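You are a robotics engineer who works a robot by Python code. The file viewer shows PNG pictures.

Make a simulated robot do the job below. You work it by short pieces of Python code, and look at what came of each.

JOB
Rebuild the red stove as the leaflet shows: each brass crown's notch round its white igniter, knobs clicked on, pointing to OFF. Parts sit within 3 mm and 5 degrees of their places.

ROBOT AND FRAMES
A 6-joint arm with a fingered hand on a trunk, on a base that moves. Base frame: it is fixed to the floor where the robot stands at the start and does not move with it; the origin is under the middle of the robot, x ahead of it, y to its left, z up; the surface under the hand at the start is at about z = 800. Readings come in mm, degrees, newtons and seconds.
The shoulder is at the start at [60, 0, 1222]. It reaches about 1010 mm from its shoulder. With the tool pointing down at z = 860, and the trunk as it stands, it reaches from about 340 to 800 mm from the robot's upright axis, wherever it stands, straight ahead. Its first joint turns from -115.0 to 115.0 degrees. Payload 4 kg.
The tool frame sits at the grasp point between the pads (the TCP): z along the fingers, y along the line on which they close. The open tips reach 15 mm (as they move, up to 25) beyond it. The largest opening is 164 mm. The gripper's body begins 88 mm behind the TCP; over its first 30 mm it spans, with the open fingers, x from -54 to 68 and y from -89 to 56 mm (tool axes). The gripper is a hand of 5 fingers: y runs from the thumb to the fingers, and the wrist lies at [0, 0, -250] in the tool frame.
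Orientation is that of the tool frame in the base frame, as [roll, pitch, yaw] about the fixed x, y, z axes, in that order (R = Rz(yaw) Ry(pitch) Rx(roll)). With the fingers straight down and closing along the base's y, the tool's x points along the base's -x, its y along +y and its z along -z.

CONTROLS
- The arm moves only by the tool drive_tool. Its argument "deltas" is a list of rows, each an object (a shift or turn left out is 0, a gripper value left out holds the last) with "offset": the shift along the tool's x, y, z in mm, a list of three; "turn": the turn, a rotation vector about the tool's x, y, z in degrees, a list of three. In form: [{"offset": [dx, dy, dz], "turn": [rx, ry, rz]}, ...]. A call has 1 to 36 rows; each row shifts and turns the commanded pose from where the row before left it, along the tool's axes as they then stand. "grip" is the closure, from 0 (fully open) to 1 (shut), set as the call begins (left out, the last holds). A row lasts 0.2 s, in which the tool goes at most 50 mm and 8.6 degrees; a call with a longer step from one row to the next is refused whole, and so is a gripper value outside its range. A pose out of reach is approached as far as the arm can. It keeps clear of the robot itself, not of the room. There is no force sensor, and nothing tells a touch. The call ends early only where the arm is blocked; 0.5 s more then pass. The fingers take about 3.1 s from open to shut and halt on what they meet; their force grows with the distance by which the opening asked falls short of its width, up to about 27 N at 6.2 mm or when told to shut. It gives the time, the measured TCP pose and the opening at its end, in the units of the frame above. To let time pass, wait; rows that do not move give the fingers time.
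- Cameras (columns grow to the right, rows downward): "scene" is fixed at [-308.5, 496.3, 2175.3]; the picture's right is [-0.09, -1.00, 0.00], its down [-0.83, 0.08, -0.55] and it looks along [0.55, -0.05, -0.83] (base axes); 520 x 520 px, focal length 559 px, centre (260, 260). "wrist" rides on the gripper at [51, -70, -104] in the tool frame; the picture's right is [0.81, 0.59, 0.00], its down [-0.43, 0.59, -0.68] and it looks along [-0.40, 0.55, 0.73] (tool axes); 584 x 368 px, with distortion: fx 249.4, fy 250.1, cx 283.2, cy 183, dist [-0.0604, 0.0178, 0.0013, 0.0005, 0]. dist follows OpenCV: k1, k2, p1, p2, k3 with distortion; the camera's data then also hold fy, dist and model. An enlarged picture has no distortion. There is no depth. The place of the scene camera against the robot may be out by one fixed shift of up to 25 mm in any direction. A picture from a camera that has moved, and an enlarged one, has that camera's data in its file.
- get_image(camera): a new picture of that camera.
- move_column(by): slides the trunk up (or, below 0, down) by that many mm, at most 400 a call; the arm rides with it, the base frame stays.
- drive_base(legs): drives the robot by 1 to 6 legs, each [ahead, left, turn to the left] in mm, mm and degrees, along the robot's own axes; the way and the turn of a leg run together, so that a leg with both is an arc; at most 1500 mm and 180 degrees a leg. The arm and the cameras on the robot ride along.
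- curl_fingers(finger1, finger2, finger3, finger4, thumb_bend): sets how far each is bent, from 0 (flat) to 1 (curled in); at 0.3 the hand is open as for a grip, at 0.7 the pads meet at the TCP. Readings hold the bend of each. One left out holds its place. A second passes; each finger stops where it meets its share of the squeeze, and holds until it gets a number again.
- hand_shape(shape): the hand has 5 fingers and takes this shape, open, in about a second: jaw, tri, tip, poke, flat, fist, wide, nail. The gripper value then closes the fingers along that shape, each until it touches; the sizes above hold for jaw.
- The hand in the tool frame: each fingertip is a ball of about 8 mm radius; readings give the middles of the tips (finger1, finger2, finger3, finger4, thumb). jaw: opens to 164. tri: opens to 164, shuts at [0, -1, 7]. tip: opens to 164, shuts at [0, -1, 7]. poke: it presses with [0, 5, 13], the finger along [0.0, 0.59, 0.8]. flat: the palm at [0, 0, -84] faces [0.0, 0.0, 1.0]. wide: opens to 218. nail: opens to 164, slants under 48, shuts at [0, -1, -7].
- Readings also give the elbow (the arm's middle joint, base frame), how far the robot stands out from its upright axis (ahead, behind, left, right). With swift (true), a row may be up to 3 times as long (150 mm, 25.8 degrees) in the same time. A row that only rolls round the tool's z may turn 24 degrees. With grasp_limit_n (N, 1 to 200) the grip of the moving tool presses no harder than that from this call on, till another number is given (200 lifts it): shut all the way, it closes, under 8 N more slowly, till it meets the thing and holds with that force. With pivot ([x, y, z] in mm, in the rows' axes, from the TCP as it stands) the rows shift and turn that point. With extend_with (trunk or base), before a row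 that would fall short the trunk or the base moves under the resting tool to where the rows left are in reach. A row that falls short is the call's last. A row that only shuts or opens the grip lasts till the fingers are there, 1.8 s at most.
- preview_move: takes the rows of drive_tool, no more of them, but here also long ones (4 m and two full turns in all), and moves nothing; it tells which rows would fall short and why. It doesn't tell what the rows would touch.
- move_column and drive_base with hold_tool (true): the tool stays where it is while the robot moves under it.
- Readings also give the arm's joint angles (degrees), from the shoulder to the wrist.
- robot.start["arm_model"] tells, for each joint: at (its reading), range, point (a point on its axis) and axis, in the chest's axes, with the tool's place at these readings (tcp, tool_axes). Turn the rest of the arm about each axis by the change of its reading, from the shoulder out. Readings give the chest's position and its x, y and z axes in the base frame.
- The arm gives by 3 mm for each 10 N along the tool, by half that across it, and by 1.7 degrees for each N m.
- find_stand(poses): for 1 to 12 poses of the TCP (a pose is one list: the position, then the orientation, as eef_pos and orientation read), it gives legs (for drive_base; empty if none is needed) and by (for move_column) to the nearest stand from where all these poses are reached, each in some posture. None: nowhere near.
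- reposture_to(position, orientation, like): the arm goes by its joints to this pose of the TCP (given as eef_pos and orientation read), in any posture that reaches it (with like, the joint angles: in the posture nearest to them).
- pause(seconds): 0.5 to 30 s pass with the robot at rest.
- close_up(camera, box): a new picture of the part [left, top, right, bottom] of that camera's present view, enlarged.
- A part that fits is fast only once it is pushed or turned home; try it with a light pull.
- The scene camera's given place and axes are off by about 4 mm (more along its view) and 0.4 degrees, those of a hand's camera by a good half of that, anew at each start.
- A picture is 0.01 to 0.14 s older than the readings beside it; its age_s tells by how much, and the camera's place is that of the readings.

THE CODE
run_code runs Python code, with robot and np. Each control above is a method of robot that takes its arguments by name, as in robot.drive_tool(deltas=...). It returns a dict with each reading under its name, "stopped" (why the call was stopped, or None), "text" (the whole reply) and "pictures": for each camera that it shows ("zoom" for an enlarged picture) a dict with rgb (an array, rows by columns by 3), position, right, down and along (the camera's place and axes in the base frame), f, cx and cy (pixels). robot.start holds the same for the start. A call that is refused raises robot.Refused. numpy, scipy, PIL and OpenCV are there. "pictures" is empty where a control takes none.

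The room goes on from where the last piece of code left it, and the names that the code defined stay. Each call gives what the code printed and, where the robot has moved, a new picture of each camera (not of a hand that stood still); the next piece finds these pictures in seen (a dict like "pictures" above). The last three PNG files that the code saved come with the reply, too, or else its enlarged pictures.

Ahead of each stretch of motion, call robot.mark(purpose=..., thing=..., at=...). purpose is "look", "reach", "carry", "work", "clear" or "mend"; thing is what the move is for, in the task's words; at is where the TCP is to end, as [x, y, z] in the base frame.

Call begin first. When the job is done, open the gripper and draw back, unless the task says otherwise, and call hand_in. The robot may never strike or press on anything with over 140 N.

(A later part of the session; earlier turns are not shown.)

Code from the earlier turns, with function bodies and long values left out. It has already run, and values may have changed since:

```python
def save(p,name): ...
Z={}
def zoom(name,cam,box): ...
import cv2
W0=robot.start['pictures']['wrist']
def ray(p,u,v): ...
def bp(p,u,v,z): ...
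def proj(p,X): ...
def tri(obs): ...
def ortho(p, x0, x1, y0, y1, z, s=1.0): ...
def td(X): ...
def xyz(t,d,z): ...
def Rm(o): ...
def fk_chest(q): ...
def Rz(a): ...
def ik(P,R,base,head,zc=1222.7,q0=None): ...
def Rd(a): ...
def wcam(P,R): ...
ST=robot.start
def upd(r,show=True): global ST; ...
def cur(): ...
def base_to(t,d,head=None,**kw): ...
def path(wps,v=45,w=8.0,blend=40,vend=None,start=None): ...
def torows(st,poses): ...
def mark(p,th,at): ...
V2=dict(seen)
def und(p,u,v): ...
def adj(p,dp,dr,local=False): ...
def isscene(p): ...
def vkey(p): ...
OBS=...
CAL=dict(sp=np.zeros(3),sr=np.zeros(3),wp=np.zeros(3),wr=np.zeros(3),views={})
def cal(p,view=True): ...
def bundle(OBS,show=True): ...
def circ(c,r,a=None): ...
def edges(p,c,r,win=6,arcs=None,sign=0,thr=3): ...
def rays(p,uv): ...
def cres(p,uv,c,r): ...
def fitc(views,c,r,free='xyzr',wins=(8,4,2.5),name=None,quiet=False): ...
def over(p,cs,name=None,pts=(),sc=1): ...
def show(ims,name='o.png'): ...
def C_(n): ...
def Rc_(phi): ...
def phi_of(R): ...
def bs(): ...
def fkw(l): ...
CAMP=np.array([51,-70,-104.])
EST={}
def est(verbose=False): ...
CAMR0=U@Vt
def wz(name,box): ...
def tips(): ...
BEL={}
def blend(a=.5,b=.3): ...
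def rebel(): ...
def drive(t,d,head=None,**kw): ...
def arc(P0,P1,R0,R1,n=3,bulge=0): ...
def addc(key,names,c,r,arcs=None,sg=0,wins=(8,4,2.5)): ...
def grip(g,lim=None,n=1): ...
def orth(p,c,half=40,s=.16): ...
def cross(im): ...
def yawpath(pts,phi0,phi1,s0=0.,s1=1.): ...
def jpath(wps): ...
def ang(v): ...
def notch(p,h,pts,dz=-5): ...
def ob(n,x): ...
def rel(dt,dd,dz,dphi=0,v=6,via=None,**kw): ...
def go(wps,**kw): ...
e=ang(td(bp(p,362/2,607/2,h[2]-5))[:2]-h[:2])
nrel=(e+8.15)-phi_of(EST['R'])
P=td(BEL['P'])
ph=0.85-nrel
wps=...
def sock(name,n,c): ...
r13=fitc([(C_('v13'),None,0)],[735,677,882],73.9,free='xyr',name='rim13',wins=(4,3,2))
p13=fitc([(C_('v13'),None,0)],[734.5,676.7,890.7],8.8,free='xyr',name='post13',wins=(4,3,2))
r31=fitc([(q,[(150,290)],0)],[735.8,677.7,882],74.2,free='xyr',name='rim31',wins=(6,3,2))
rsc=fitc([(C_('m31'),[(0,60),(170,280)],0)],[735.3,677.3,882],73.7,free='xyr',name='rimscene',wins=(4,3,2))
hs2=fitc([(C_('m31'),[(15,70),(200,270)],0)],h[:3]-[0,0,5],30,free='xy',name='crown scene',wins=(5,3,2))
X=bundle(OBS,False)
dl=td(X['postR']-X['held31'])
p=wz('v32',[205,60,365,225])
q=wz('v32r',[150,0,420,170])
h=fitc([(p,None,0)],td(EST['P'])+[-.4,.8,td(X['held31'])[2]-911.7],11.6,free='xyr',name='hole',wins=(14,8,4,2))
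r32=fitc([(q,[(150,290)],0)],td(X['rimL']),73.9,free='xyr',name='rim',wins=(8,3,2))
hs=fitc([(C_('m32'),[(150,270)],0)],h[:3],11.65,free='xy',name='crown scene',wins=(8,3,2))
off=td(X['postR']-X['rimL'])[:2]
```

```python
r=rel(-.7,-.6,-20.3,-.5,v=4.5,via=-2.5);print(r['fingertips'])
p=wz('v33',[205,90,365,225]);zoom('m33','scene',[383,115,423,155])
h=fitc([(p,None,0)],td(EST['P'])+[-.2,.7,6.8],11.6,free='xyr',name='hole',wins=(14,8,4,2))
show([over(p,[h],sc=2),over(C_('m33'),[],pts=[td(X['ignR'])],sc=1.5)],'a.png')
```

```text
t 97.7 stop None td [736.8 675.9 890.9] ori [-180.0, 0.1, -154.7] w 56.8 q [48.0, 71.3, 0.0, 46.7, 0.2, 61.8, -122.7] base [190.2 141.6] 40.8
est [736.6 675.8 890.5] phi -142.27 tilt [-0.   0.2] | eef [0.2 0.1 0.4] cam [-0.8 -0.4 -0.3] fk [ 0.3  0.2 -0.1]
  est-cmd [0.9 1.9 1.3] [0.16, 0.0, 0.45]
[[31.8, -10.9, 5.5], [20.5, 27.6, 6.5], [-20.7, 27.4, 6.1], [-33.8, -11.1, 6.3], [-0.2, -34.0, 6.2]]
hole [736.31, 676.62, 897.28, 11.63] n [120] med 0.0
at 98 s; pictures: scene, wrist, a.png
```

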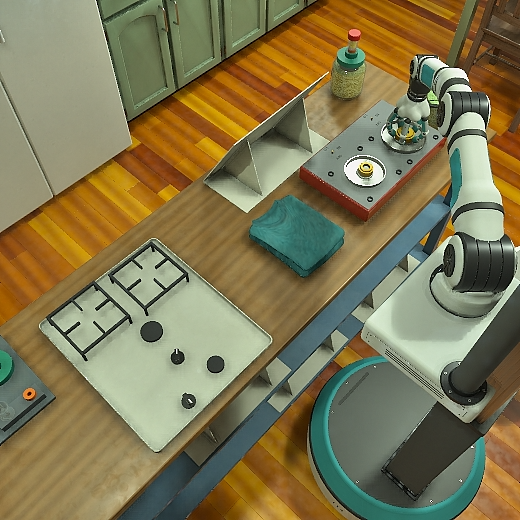

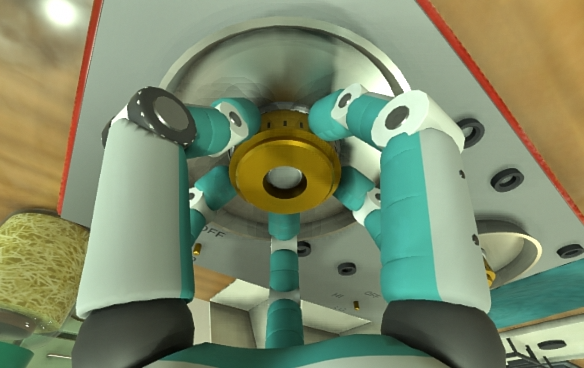

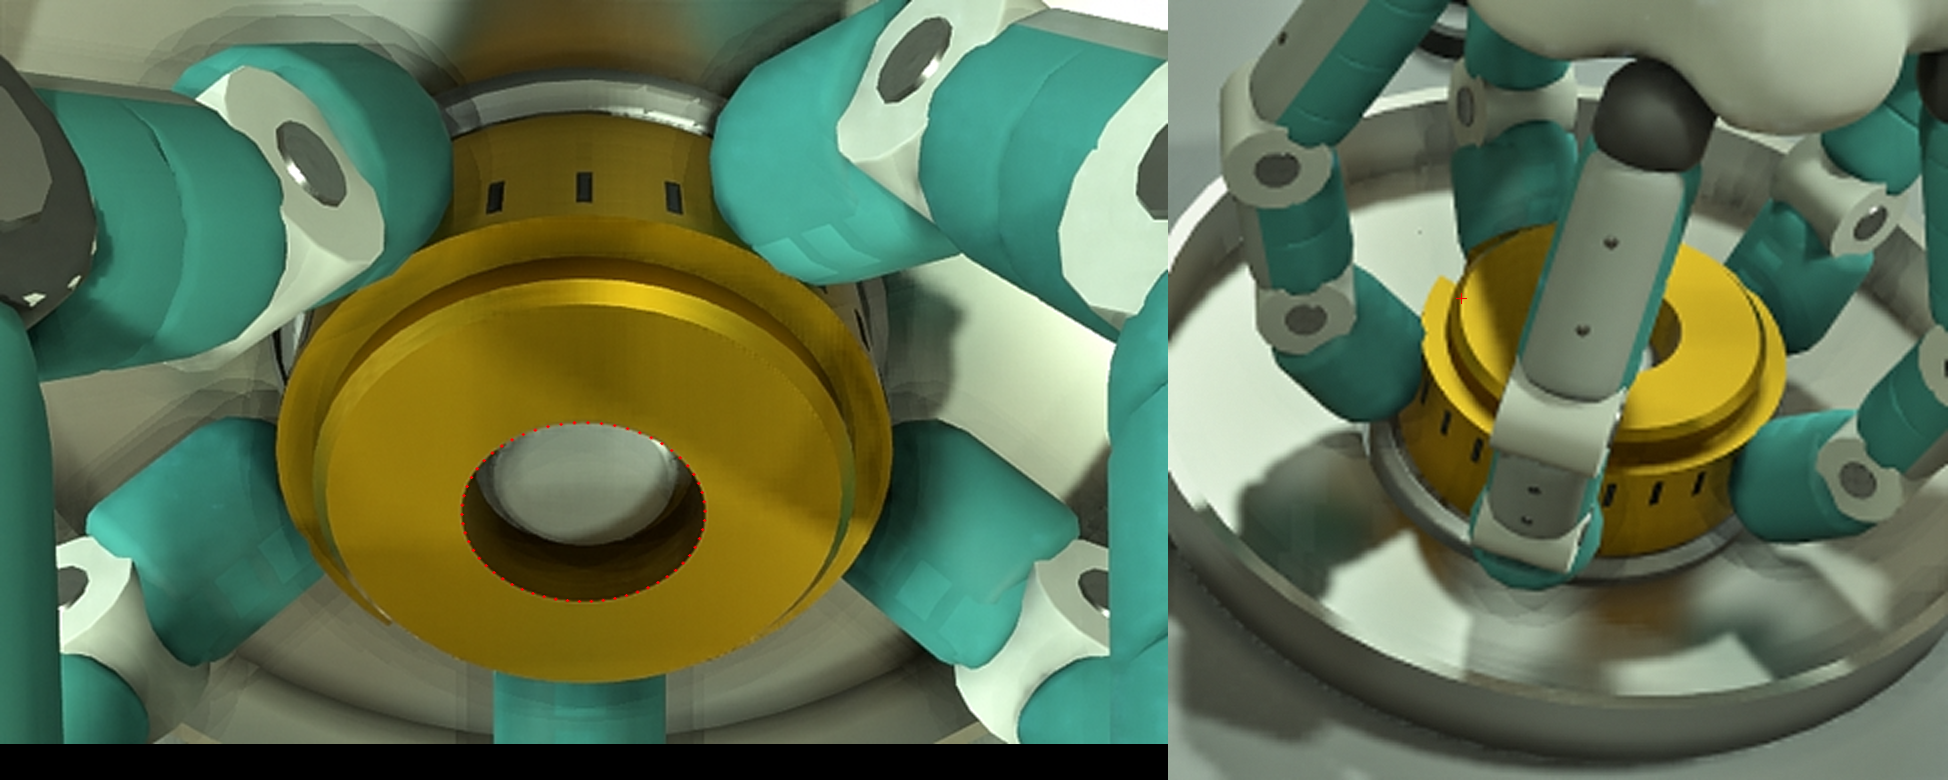

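```python
mark('clear','large brass crown',xyz(715,676,945))
grip(1-80/218)
blend(.7)
P=BEL['P'];R=BEL['R']
r=go([(P+[0,0,32],R,18),(xyz(725,676,945),R,30)],blend=25);blend()
p=wz('v34',[195,30,355,150]);zoom('m34','scene',[383,115,423,155])
h=fitc([(p,None,0)],[736,677,896],11.6,free='xyz',name='hole',wins=(14,8,4,2))
show([over(p,[h],sc=2),over(C_('m34'),[h],sc=1.5)],'a.png')
cS=fitc([(C_('t_capS'),[(-120,60)],0),(C_('v21a'),[(-170,-10)],0),(C_('v1_mid'),[(20,160)],0)],[-223,571,815],23,name='capS top',wins=(12,6,3,2))
cSb=fitc([(C_('t_capS'),[(90,220)],0),(C_('v21a'),[(30,150)],0),(C_('v1_mid'),[(200,300)],0)],[cS[0],cS[1],806],cS[3],free='z',name='capS bottom',wins=(6,3,2))
cL=fitc([(C_('t_capL'),[(-120,60)],0),(C_('v3_mid'),[(0,150)],0),(C_('v1_bS'),[(-20,130)],0)],[-274,764,815],30,name='capL top',wins=(12,6,3,2))
cLb=fitc([(C_('t_capL'),[(90,220)],0),(C_('v3_mid'),[(200,300)],0),(C_('v1_bS'),[(180,290)],0)],[cL[0],cL[1],806],cL[3],free='z',name='capL bottom',wins=(6,3,2))
show([over(C_('v21a'),[cS,cSb],sc=1.5),over(C_('v3_mid'),[cL,cLb],sc=1.5)],'b.png')
```

```text
t 99.1 stop None td [737.1 676.9 889.5] ori [-180.0, 0.1, -154.7] w 81.0 q [47.9, 71.4, 0.0, 46.7, 0.1, 61.8, -122.7] base [190.2 141.6] 40.8
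[0.51, 0.51, 0.51, 0.51, 0.5] [[44.8, -15.0, 5.8], [27.2, 37.5, 5.2], [-27.9, 39.3, 6.0], [-45.9, -15.8, 5.8], [0.2, -48.0, 5.7]]
est [736.1 676.4 889. ] phi -142.21 tilt [-0.   0.1] | eef [1.1 0.5 0.5] cam [-0.9 -0.1 -0.2] fk [-0.1 -0.2 -0.1]
t 100.4 stop None td [723.6 675.7 947.2] ori [-180.0, 0.1, -154.7] w 81.2 q [47.3, 63.7, 0.0, 52.7, 0.1, 63.3, -122.1] base [190.2 141.6] 40.8
est [724.2 676.3 946. ] phi -142.2 tilt [0.  0.2] | eef [-0.6 -0.6  1.2] cam [-1.   0.3 -0.9] fk [ 0.8  0.1 -0.1]
  est-cmd [-0.8  0.3  1. ] [0.13, -0.03, 0.36]
hole [735.59, 677.12, 896.92, 11.6] n [112] med 0.04
capS top [-221.56, 572.43, 814.16, 22.81] n [61, 53, 47] med 0.11
capS bottom [-221.56, 572.43, 805.17, 22.81] n [33, 41, 34] med 0.11
capL top [-274.39, 763.49, 813.32, 30.24] n [61, 51, 50] med 0.25
capL bottom [-274.39, 763.49, 805.32, 30.24] n [32, 34, 37] med 0.27
at 100 s; pictures: scene, wrist, a.png, b.png
```

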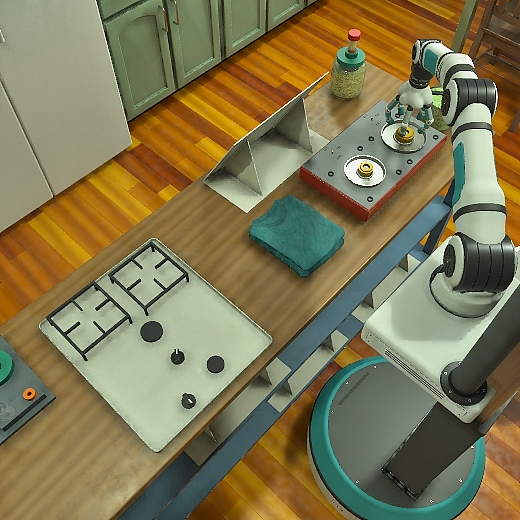

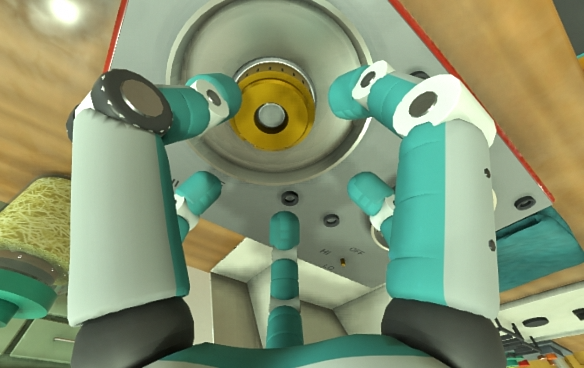

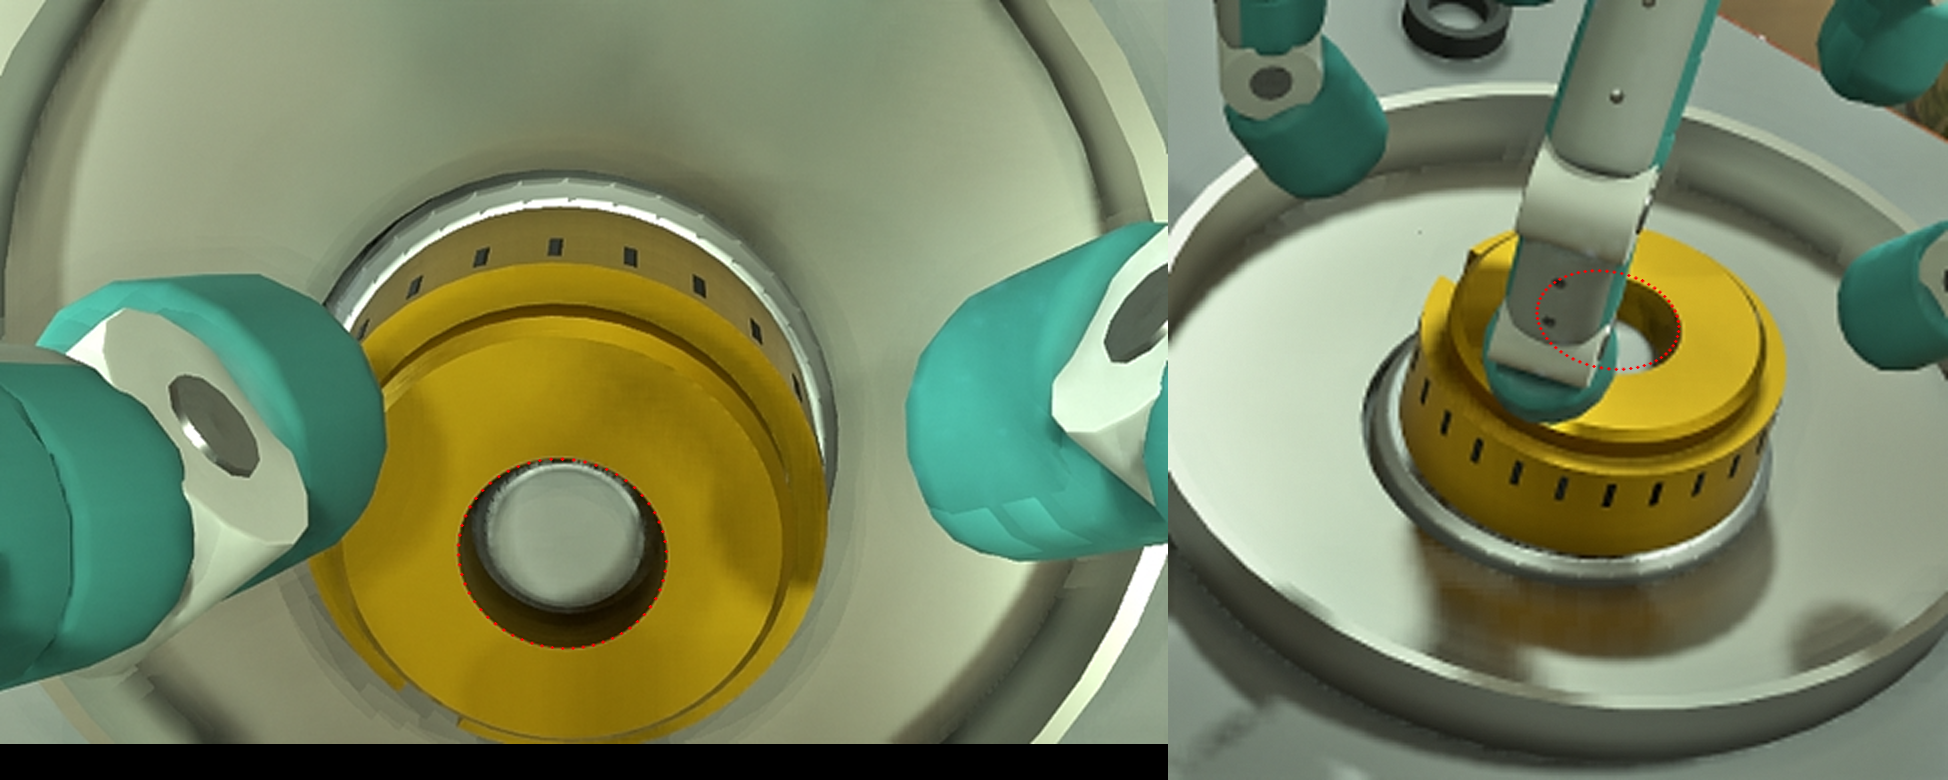

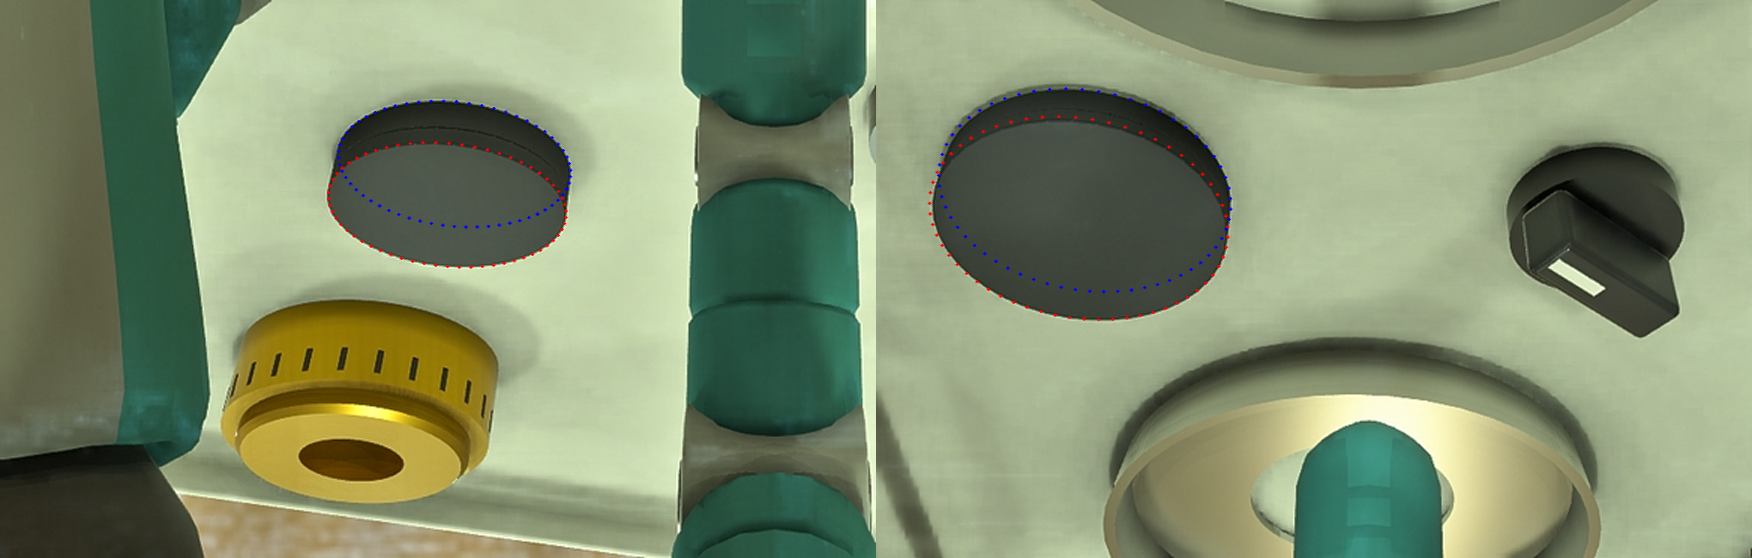

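```python
def tcam(p):
    q=cal(dict(p,position=CAMP.copy(),right=CAMR0[:,0],down=CAMR0[:,1],along=CAMR0[:,2]),False);return q
def knuck(p,u,v,a,off):
    e=np.array([np.cos(np.radians(a)),np.sin(np.radians(a)),0]);n=np.array([-e[1],e[0],0]);n*=np.sign(n@CAMP)
    o,d=ray(tcam(p),u,v);Xk=o+d*(off-o@n)/(d@n);return np.array([Xk@e,Xk[2]])
for nm,pts in [('w80',[(215,98,-90),(142,97,-90),(367,78,-18),(423,104,-18)]),('w57',[(235,117,-90),(172,114,-90),(345,100,-18),(398,116,-18)]),('w40',[(246,128,-90),(188,126,-90),(332,113,-18),(380,129,-18)]),('w146',[(153,33,-90),(105,83,-90),(430,28,-18),(462,88,-18)])]:
    print(nm,[knuck(W0,u,v,a,10).round(1).tolist() for u,v,a in pts])
zoom('t_g','scene',[35,225,205,375]);zoom('t_gL','scene',[42,275,138,371]);zoom('t_gR','scene',[102,232,198,328])
def grid(im,c,half,s,step=20):
    im=im.copy();n=im.shape[0]
    for k in np.arange(np.ceil((c[0]-half)/step)*step,c[0]+half,step):
        x=int(round((k-c[0]+half)/s));im[::5,min(x,n-1)]=(255,0,0);cv2.putText(im,str(int(k)),(x-12,12),0,.35,(255,0,0))
    for k in np.arange(np.ceil((c[1]-half)/step)*step,c[1]+half,step):
        y=int(round((c[1]+half-k)/s));im[min(y,n-1),::5]=(255,0,0);cv2.putText(im,str(int(k)),(2,y-2),0,.35,(255,0,0))
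    return im
for z in (840,845,850): print(z,td(bp(C_('g1'),234,449,z)),td(bp(C_('v1_g'),360,184,z)),td(bp(C_('g1'),474,247,z)),td(bp(C_('v1_g'),192,54,z)))
c=[-265,870,846];show([grid(orth(C_('t_g'),c,210,.4),c,210,.4)])
```

```text
w80 [[56.1, -19.6], [71.8, -47.4], [62.3, -13.8], [69.2, -46.6]]
w57 [[46.2, -18.3], [64.3, -44.3], [51.5, -12.9], [63.2, -43.4]]
w40 [[40.1, -17.8], [59.4, -43.5], [44.5, -12.3], [57.5, -42.3]]
w146 [[81.6, -19.9], [78.2, -52.3], [83.8, -21.5], [76.6, -51.3]]
840 [-246.2  815.2  840. ] [-254.   817.3  840. ] [-94.  817.1 840. ] [-100.5  815.8  840. ]
845 [-247.4  812.5  845. ] [-250.   812.8  845. ] [-95.8 814.3 845. ] [-99.  811.3 845. ]
850 [-248.6  809.7  850. ] [-246.   808.3  850. ] [-97.6 811.6 850. ] [-97.6 806.9 850. ]
at 100 s; pictures: o.png
```

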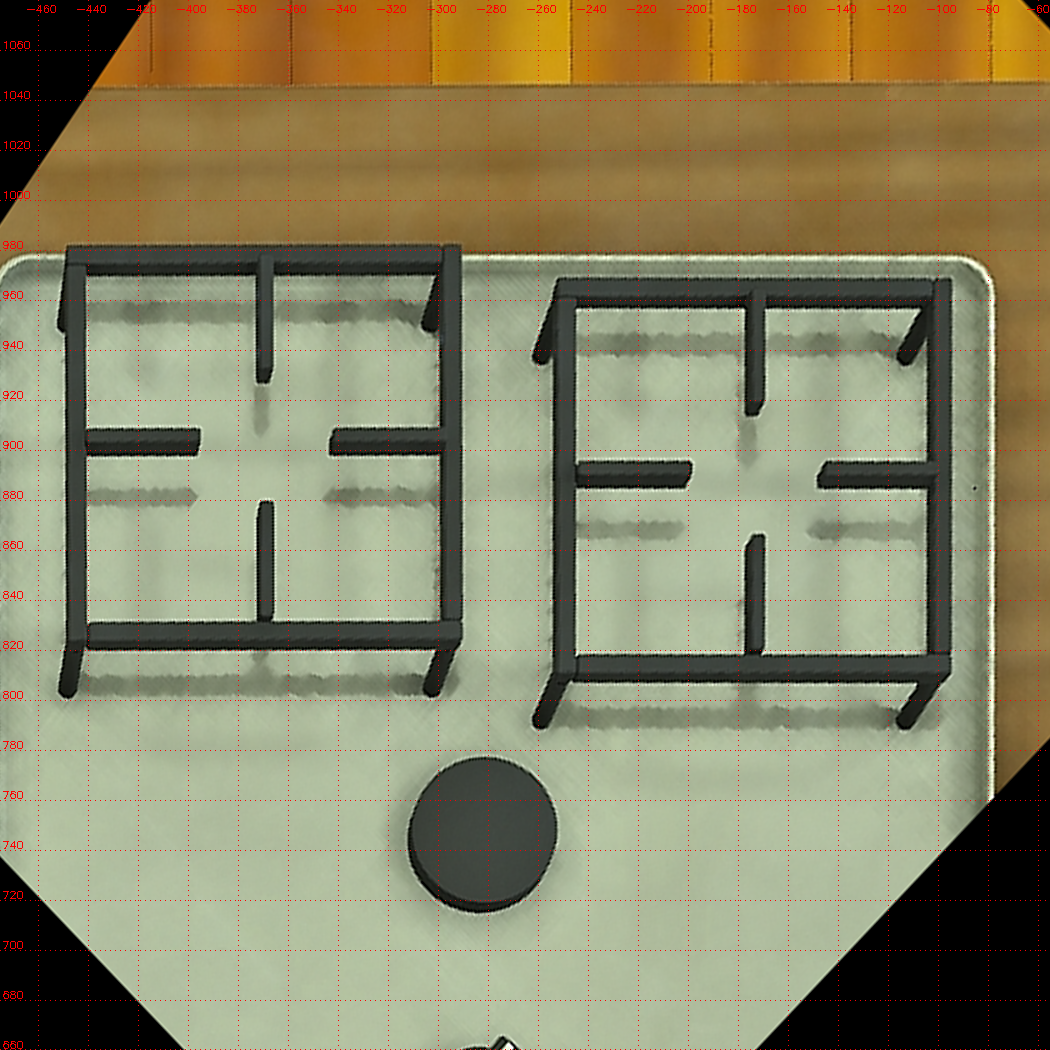

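```python
mark('reach','large burner cap',xyz(-274.4,763.5,819))
wps=yawpath([(-220,755,935,46),(-274.4,763.5,872,25)],phi_of(BEL['R']),-38,0,.93)
jpath(wps);print(ik(xyz(-274.4,763.5,818),Rc_(-38),*bs()))
r=go(wps,grip=1-76/218,blend=60);print(r['bend'],r['fingertips'])
p=wz('v35',[195,40,375,170])
h=fitc([(p,[(20,260)],0)],[-274.4,763.5,814.2],30,free='xyr',name='cap',wins=(14,8,4,2))
hb=fitc([(p,[(-90,10)],0)],np.r_[h[:2],805.2],h[3],free='z',name='cap bottom',wins=(6,3,2))
show([over(p,[h,hb],sc=2)],'a.png')
```

```text
[485.6 696.1 942.8] -116 [  29.8   42.4    0.    93.6   -0.1   44.  -130.1] 0.0
[246.6 716.1 940.2] -90 [   5.2   36.     0.   106.    -0.1   38.  -131.6] 0.0
[  7.6 736.  937.5] -64 [ -19.8   42.     0.    95.5   -0.1   42.6 -132.7] 0.0
[-220.  755.  935.] -39 [ -37.4   60.6    0.    60.9   -0.    58.7 -140.1] 0.0
[-227.4  756.2  926.4] -38 [ -37.8   62.4    0.    58.7   -0.    59.  -140.9] 0.0
[-274.4  763.5  872. ] -38 [ -40.4   76.7    0.    39.7   -0.    63.8 -138.3] 0.0
(array([ -40.4,   84.3,    0. ,   33.1,   -0. ,   62.7, -138.3]), np.float64(8.854763748655594e-13))
t 106.9 stop None td [-274.8  766.2  871.1] ori [-179.9, -0.1, -50.5] w 75.5 q [-40.4, 75.8, 0.0, 40.9, -0.2, 63.2, -138.5] base [190.2 141.6] 40.8
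est [-275.3  765.9  871.8] phi -38.0 tilt [0.1 0.1] | eef [ 0.5  0.3 -0.7] cam [ 0.  -0.  -0.7] fk [-0.3 -0.1  0.7]
  est-cmd [-0.9  2.4 -0.2] [0.1, -0.15, -0.0]
[0.52, 0.52, 0.52, 0.51, 0.52] [[43.5, -14.1, 7.3], [27.2, 37.4, 6.6], [-27.1, 36.5, 6.3], [-43.5, -14.3, 6.7], [-0.2, -46.1, 6.9]]
cap [-275.21, 763.73, 814.2, 30.04] n [80] med 0.01
cap bottom [-275.21, 763.73, 805.51, 30.04] n [34] med 0.0
at 107 s; pictures: scene, wrist, a.png
```

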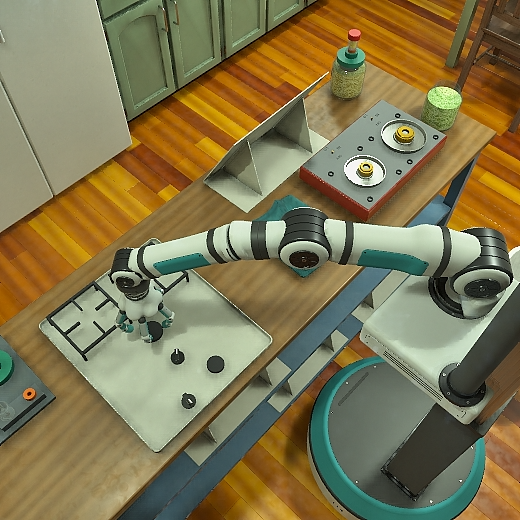

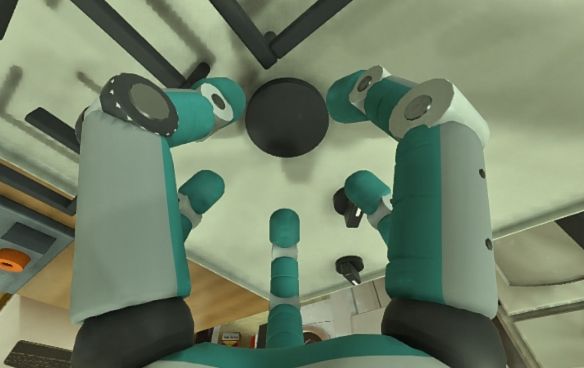

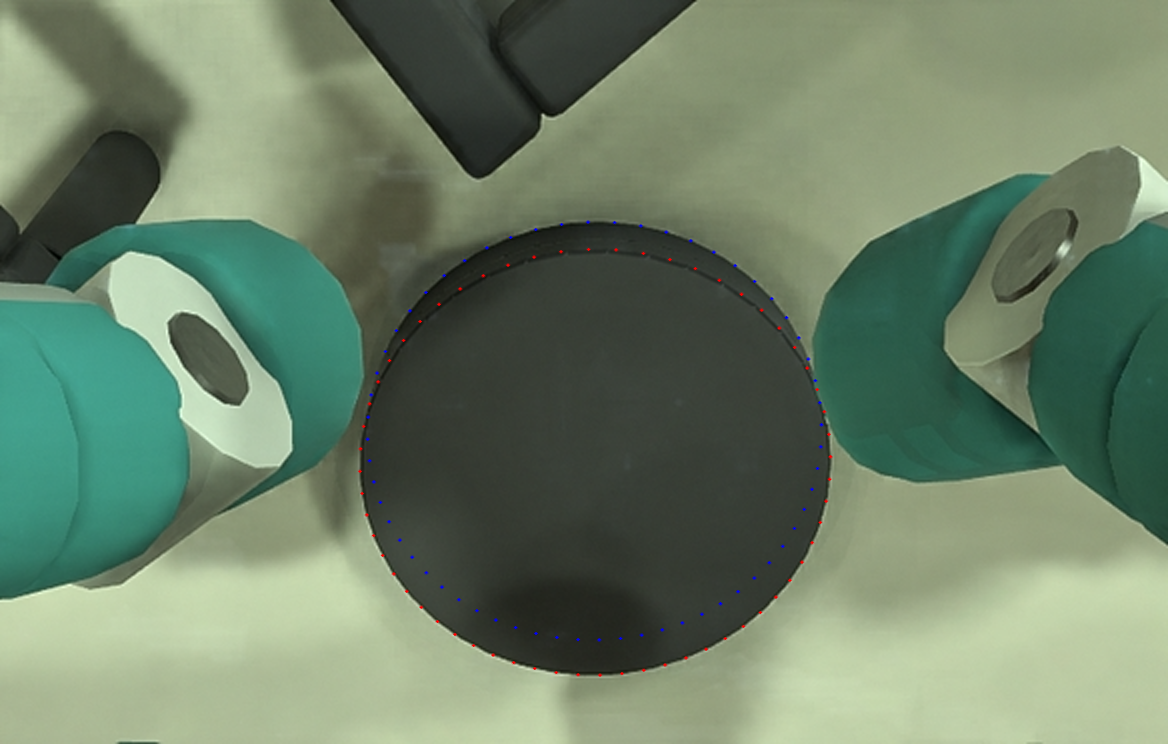

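```python
print(td(bp(p,479/2,177/2,846.5)),td(bp(p,120/2,160/2,808)))
Rt=BEL['R'];blend(.8,.3)
c=xyz(-275,763.7,0)
r=go([(c+[0,0,850],Rt,12),(c+[0,0,820.3],Rt,8)],blend=25)
p=wz('v36',[195,100,375,245])
h=fitc([(p,[(20,260)],0)],[-275.2,763.7,814.2],30,free='xyz',name='cap',wins=(14,8,4,2));print(tips())
zoom('m36','scene',[122,300,182,360])
show([over(p,[h],sc=2),over(C_('m36'),[],sc=1.5)],'a.png')
```

```text
[-254.3  808.3  846.5] [-294.8  826.7  808. ]
t 108.6 stop None td [-272.6  764.   819.6] ori [-179.9, -0.1, -50.5] w 75.5 q [-40.4, 81.8, 0.0, 37.1, -0.2, 61.0, -138.4] base [190.2 141.6] 40.8
est [-273.5  763.5  819.9] phi -38.05 tilt [0.1 0.1] | eef [ 0.9  0.5 -0.3] cam [-0.5 -0.4 -1.3] fk [-0.2 -0.   0.8]
  est-cmd [ 1.5 -0.2 -0.4] [0.14, -0.14, -0.05]
cap [-274.53, 764.05, 813.83, 30.0] n [80] med 0.01
[[-229.5  776.1  812.8]
 [-247.7  725.2  813.3]
 [-301.9  728.   813.5]
 [-316.5  779.4  813.1]
 [-272.1  809.6  813.1]]
at 109 s; pictures: scene, wrist, a.png
```

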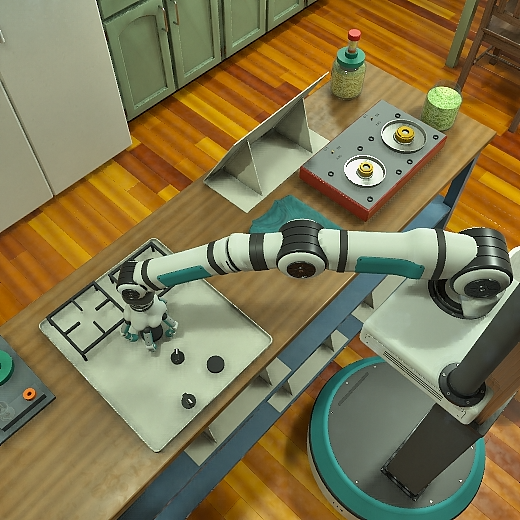

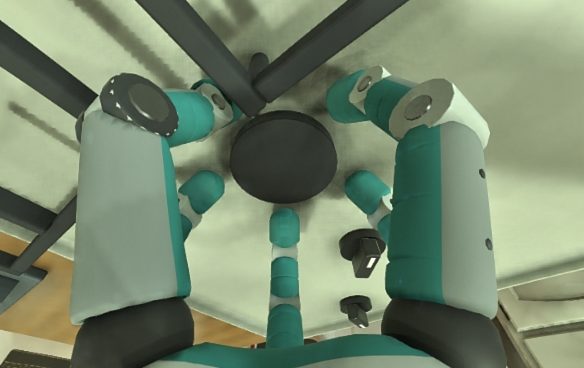

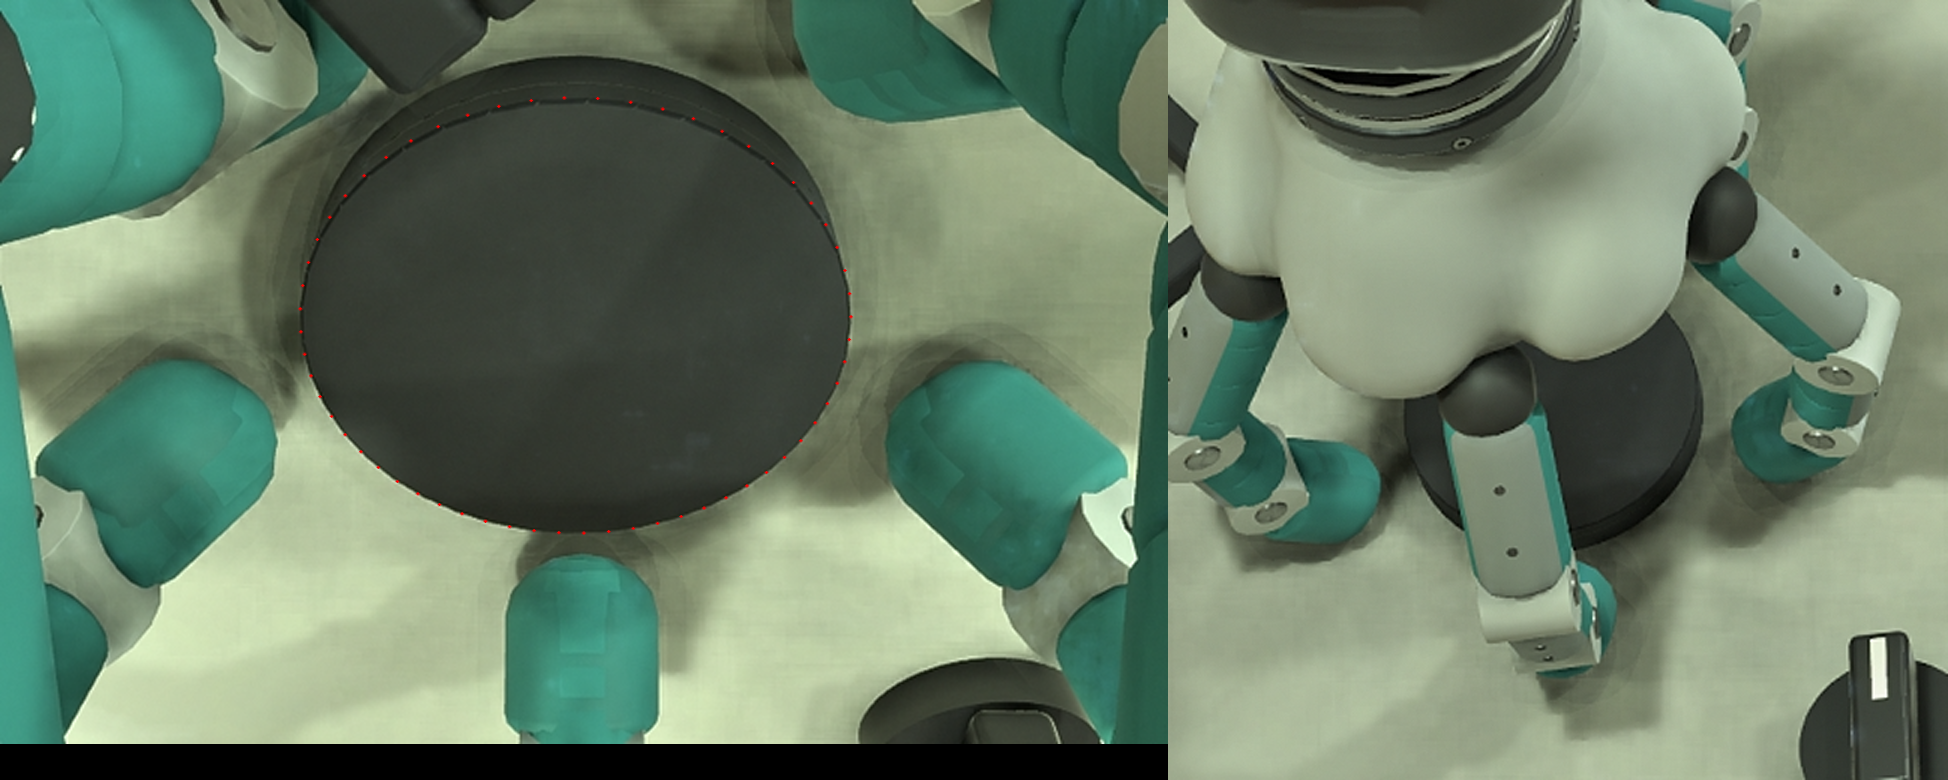

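```python
wz('v36k',[315,215,415,280]);wz('v36k2',[315,285,395,337])
r=rel(-.8,.3,-1.5,v=3)
grip(1-44/218,10);print(tips())
mark('carry','large burner cap',xyz(735.3,677,906))
P=BEL['P'];R=BEL['R']
r=go([(P+[0,0,16],R,8),(P+xyz(0,-3,50),R,18)],blend=20);print(r['fingertips'])
p=wz('v37',[195,100,375,245])
h=fitc([(p,[(20,260)],0)],td(EST['P'])+[0,0,-5],30,free='xyz',name='cap',wins=(14,8,4,2));print(h[:3]-td(EST['P']))
show([over(p,[h],sc=2)],'a.png');show([Z['v36k']['rgb'],Z['v36k2']['rgb']],'b.png')
```

```text
t 109.1 stop None td [-273.7  764.8  818.9] ori [-179.9, -0.1, -50.5] w 75.6 q [-40.5, 82.3, 0.0, 36.2, -0.2, 61.4, -138.4] base [190.2 141.6] 40.8
est [-275.   763.6  819.6] phi -38.02 tilt [0.1 0.1] | eef [ 1.4  1.2 -0.7] cam [-0.9 -1.  -0.5] fk [-0.2 -0.1  0.6]
  est-cmd [ 0.8 -0.4  0.8] [0.13, -0.12, -0.02]
t 110.4 stop None td [-274.7  765.   819.2] ori [-179.9, -0.1, -50.5] w 56.5 q [-40.5, 82.7, 0.0, 35.5, -0.2, 61.7, -138.4] base [190.2 141.6] 40.8
[0.57, 0.57, 0.57, 0.57, 0.56] [[33.5, -11.3, 5.9], [20.7, 30.0, 5.4], [-20.6, 28.7, 6.2], [-33.4, -10.7, 6.5], [0.1, -35.9, 6.1]]
est [-275.7  764.3  819.2] phi -38.0 tilt [0.2 0.1] | eef [1.  0.7 0. ] cam [-0.5 -0.1 -0.9] fk [-0.2 -0.3  0.4]
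[[-241.8  774.4  813.4]
 [-256.1  733.6  813.8]
 [-297.3  736.4  812.9]
 [-308.7  776.2  812.6]
 [-274.4  800.2  813.1]]
t 111.8 stop None td [-276.   760.7  867.8] ori [-179.9, -0.1, -50.5] w 57.2 q [-40.7, 74.9, 0.0, 43.0, -0.2, 61.9, -138.1] base [190.2 141.6] 40.8
est [-276.1  760.6  868.3] phi -38.04 tilt [0.1 0.1] | eef [ 0.   0.1 -0.5] cam [ 0.3 -0.1 -1.4] fk [-0.1  0.   0.9]
  est-cmd [-0.3 -0.4 -0.5] [0.15, -0.15, -0.04]
[[34.7, -10.0, 6.5], [20.4, 29.9, 7.3], [-20.5, 28.0, 5.8], [-33.4, -10.7, 6.5], [0.1, -35.9, 6.1]]
cap [-276.09, 760.46, 863.14, 30.0] n [69] med 0.07
[-0.  -0.2 -5.1]
at 112 s; pictures: scene, wrist, a.png, b.png
```

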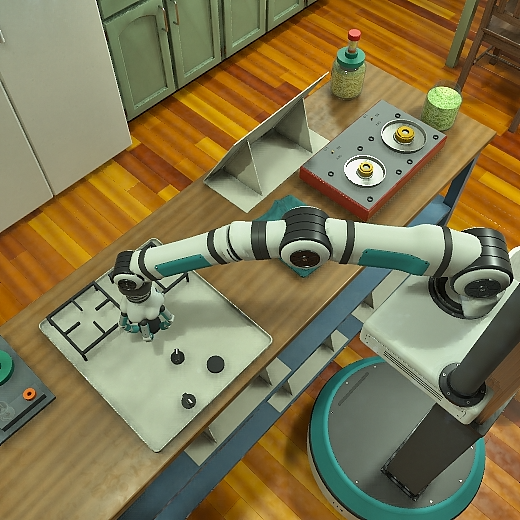

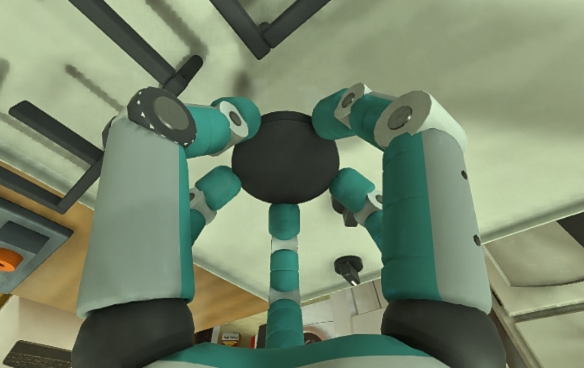

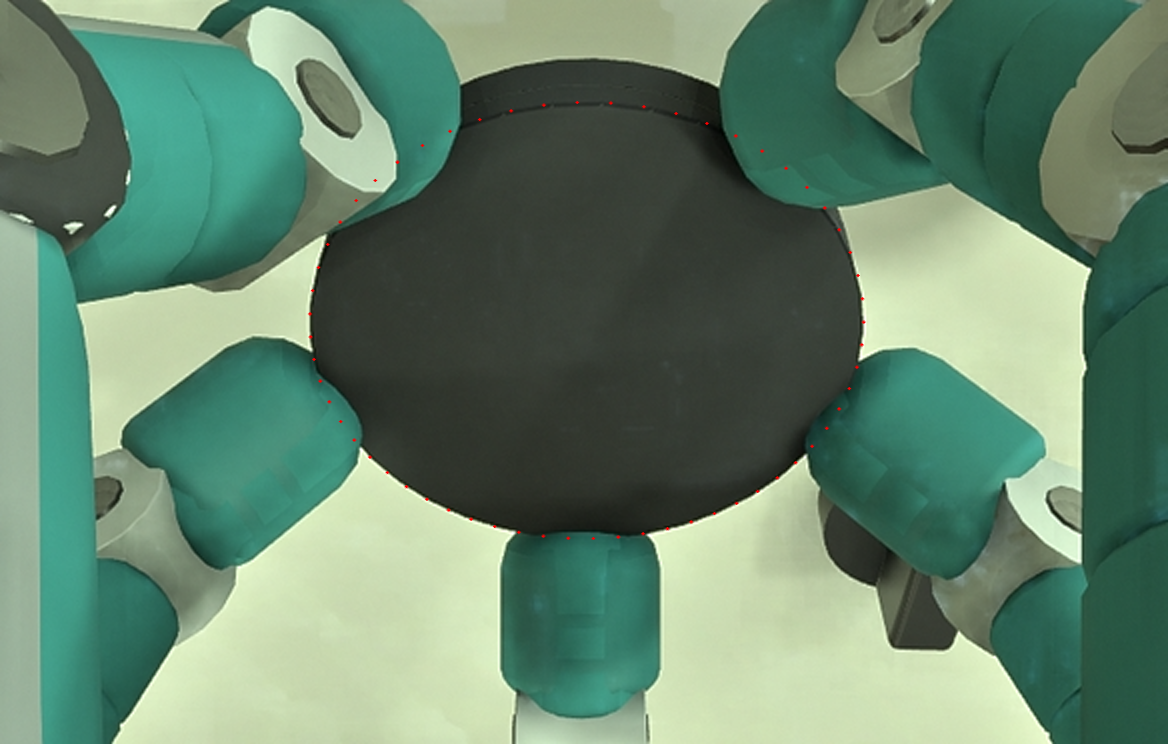

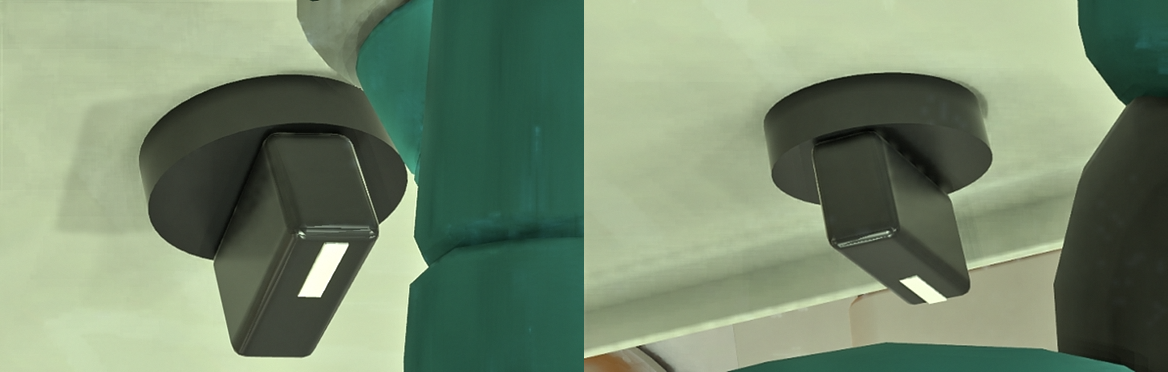

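```python
blend(.7)
P=td(BEL['P'])
wps=yawpath([(P[0]+90,P[1]-20,928,40),(710,677,932,46),(735.3,676,915,15)],phi_of(BEL['R']),-174,0.0,.96)
r=go(wps,blend=50)
p=wz('v38',[195,90,375,235]);q=wz('v38r',[150,0,420,170]);zoom('m38','scene',[380,108,430,158])
h=fitc([(p,[(-100,110)],0)],td(EST['P'])+[0,0,-5.1],30,free='xy',name='cap',wins=(8,4,2))
rr_=fitc([(q,[(120,250)],0)],td(X['rimL']),73.9,free='xyr',name='rim',wins=(12,6,3,2))
hs=fitc([(C_('m38'),[(-110,50)],0)],h[:3],30,free='xy',name='cap scene',wins=(8,3,2))
show([over(p,[h],sc=2),over(C_('m38'),[hs],sc=2)],'a.png');show([over(q,[rr_],sc=1.5)],'b.png')
```

```text
t 118.2 stop None td [735.8 675.4 915. ] ori [179.7, -0.3, 173.4] w 44.0 q [48.0, 69.0, 0.0, 47.5, 0.2, 63.6, -90.9] base [190.2 141.6] 40.8
est [735.5 675.2 914. ] phi -174.12 tilt [-0.4  0. ] | eef [0.3 0.2 1. ] cam [-0.  -0.6 -1. ] fk [-0.2  0.2  0. ]
  est-cmd [ 0.2 -0.8 -1. ] [0.04, 0.38, -0.12]
cap [733.16, 675.05, 908.87, 30.0] n [15] med 0.23
rim [734.73, 678.79, 881.39, 74.44] n [38] med 0.04
cap scene [730.83, 672.93, 908.87, 30.0] n [29] med 0.24
at 118 s; pictures: scene, wrist, b.png
```

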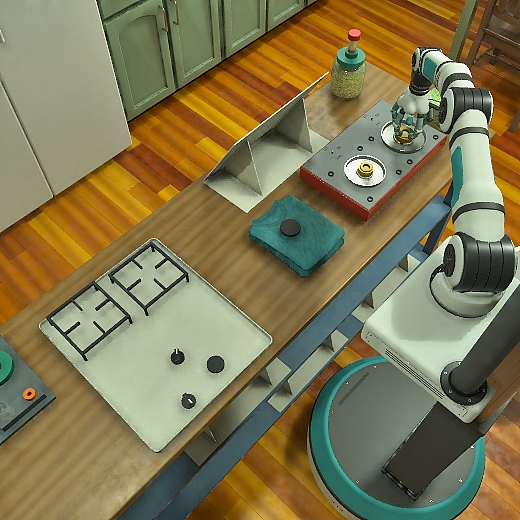

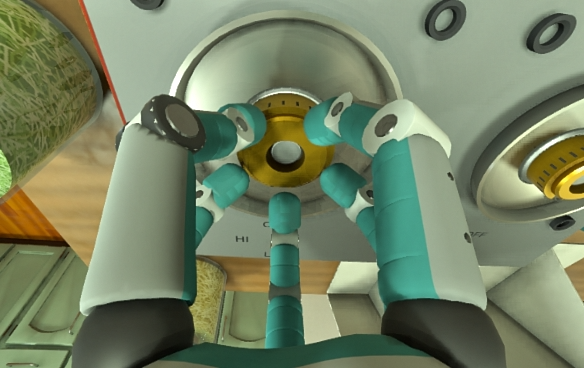

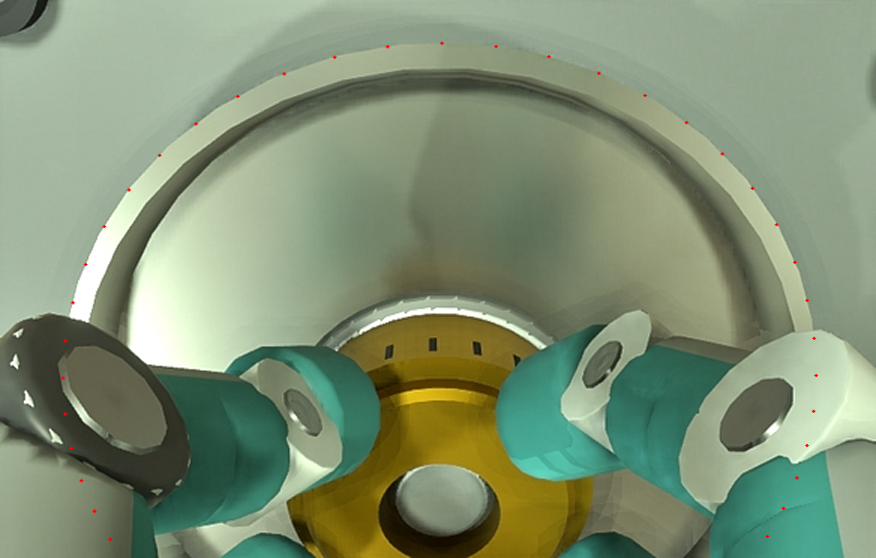

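```python
zoom('d1','scene',[240,180,350,290]);zoom('d2','scene',[272,210,308,246])
show([over(C_('d1'),[],sc=1.5),over(C_('d2'),[],sc=1.5)],'a.png')
# crown height and place from this clear view
p=C_('v38');hc=fitc([(p,None,0)],[735.3,677,896.5],11.6,free='xyz',name='crown hole',wins=(8,4,2))
# shirt from the earlier views
show([V2['wrist']['rgb'],W0['rgb']],'b.png')
print(ST['text'])
```

```text
crown hole [735.17, 676.28, 897.65, 11.6] n [117] med 0.0
clock: 118.2
eef_pos: [993.5, -102.8, 915.0]
orientation: [179.7, -0.3, 173.4]
width: 44.0
shape: wide
bend: [0.59, 0.59, 0.59, 0.59, 0.59]
fingertips: [[29.8, -8.7, 7.1], [18.7, 24.5, 7.2], [-17.4, 24.4, 6.9], [-28.0, -8.6, 6.7], [0.2, -30.3, 7.0]]
joint angles: [48.0, 69.0, 0.0, 47.5, 0.2, 63.6, -90.9]
elbow: [620.2, -55.1, 1313.4]
joints allow a turn about the tool's z of: [260.0, -80.0]
trunk travel left (down, up): [-750.0, 240.0]
robot x, y, heading: [232.1, -48.5, 40.8]
stands out: [616.0, 348.0, 308.0, 606.0]
chest position: [232.9, -48.9, 1222.4]
chest axes: [[0.7595, 0.6505, -0.0016], [-0.6505, 0.7595, 0.0012], [0.002, 0.0001, 1.0]]
at 118 s; pictures: a.png, b.png
```

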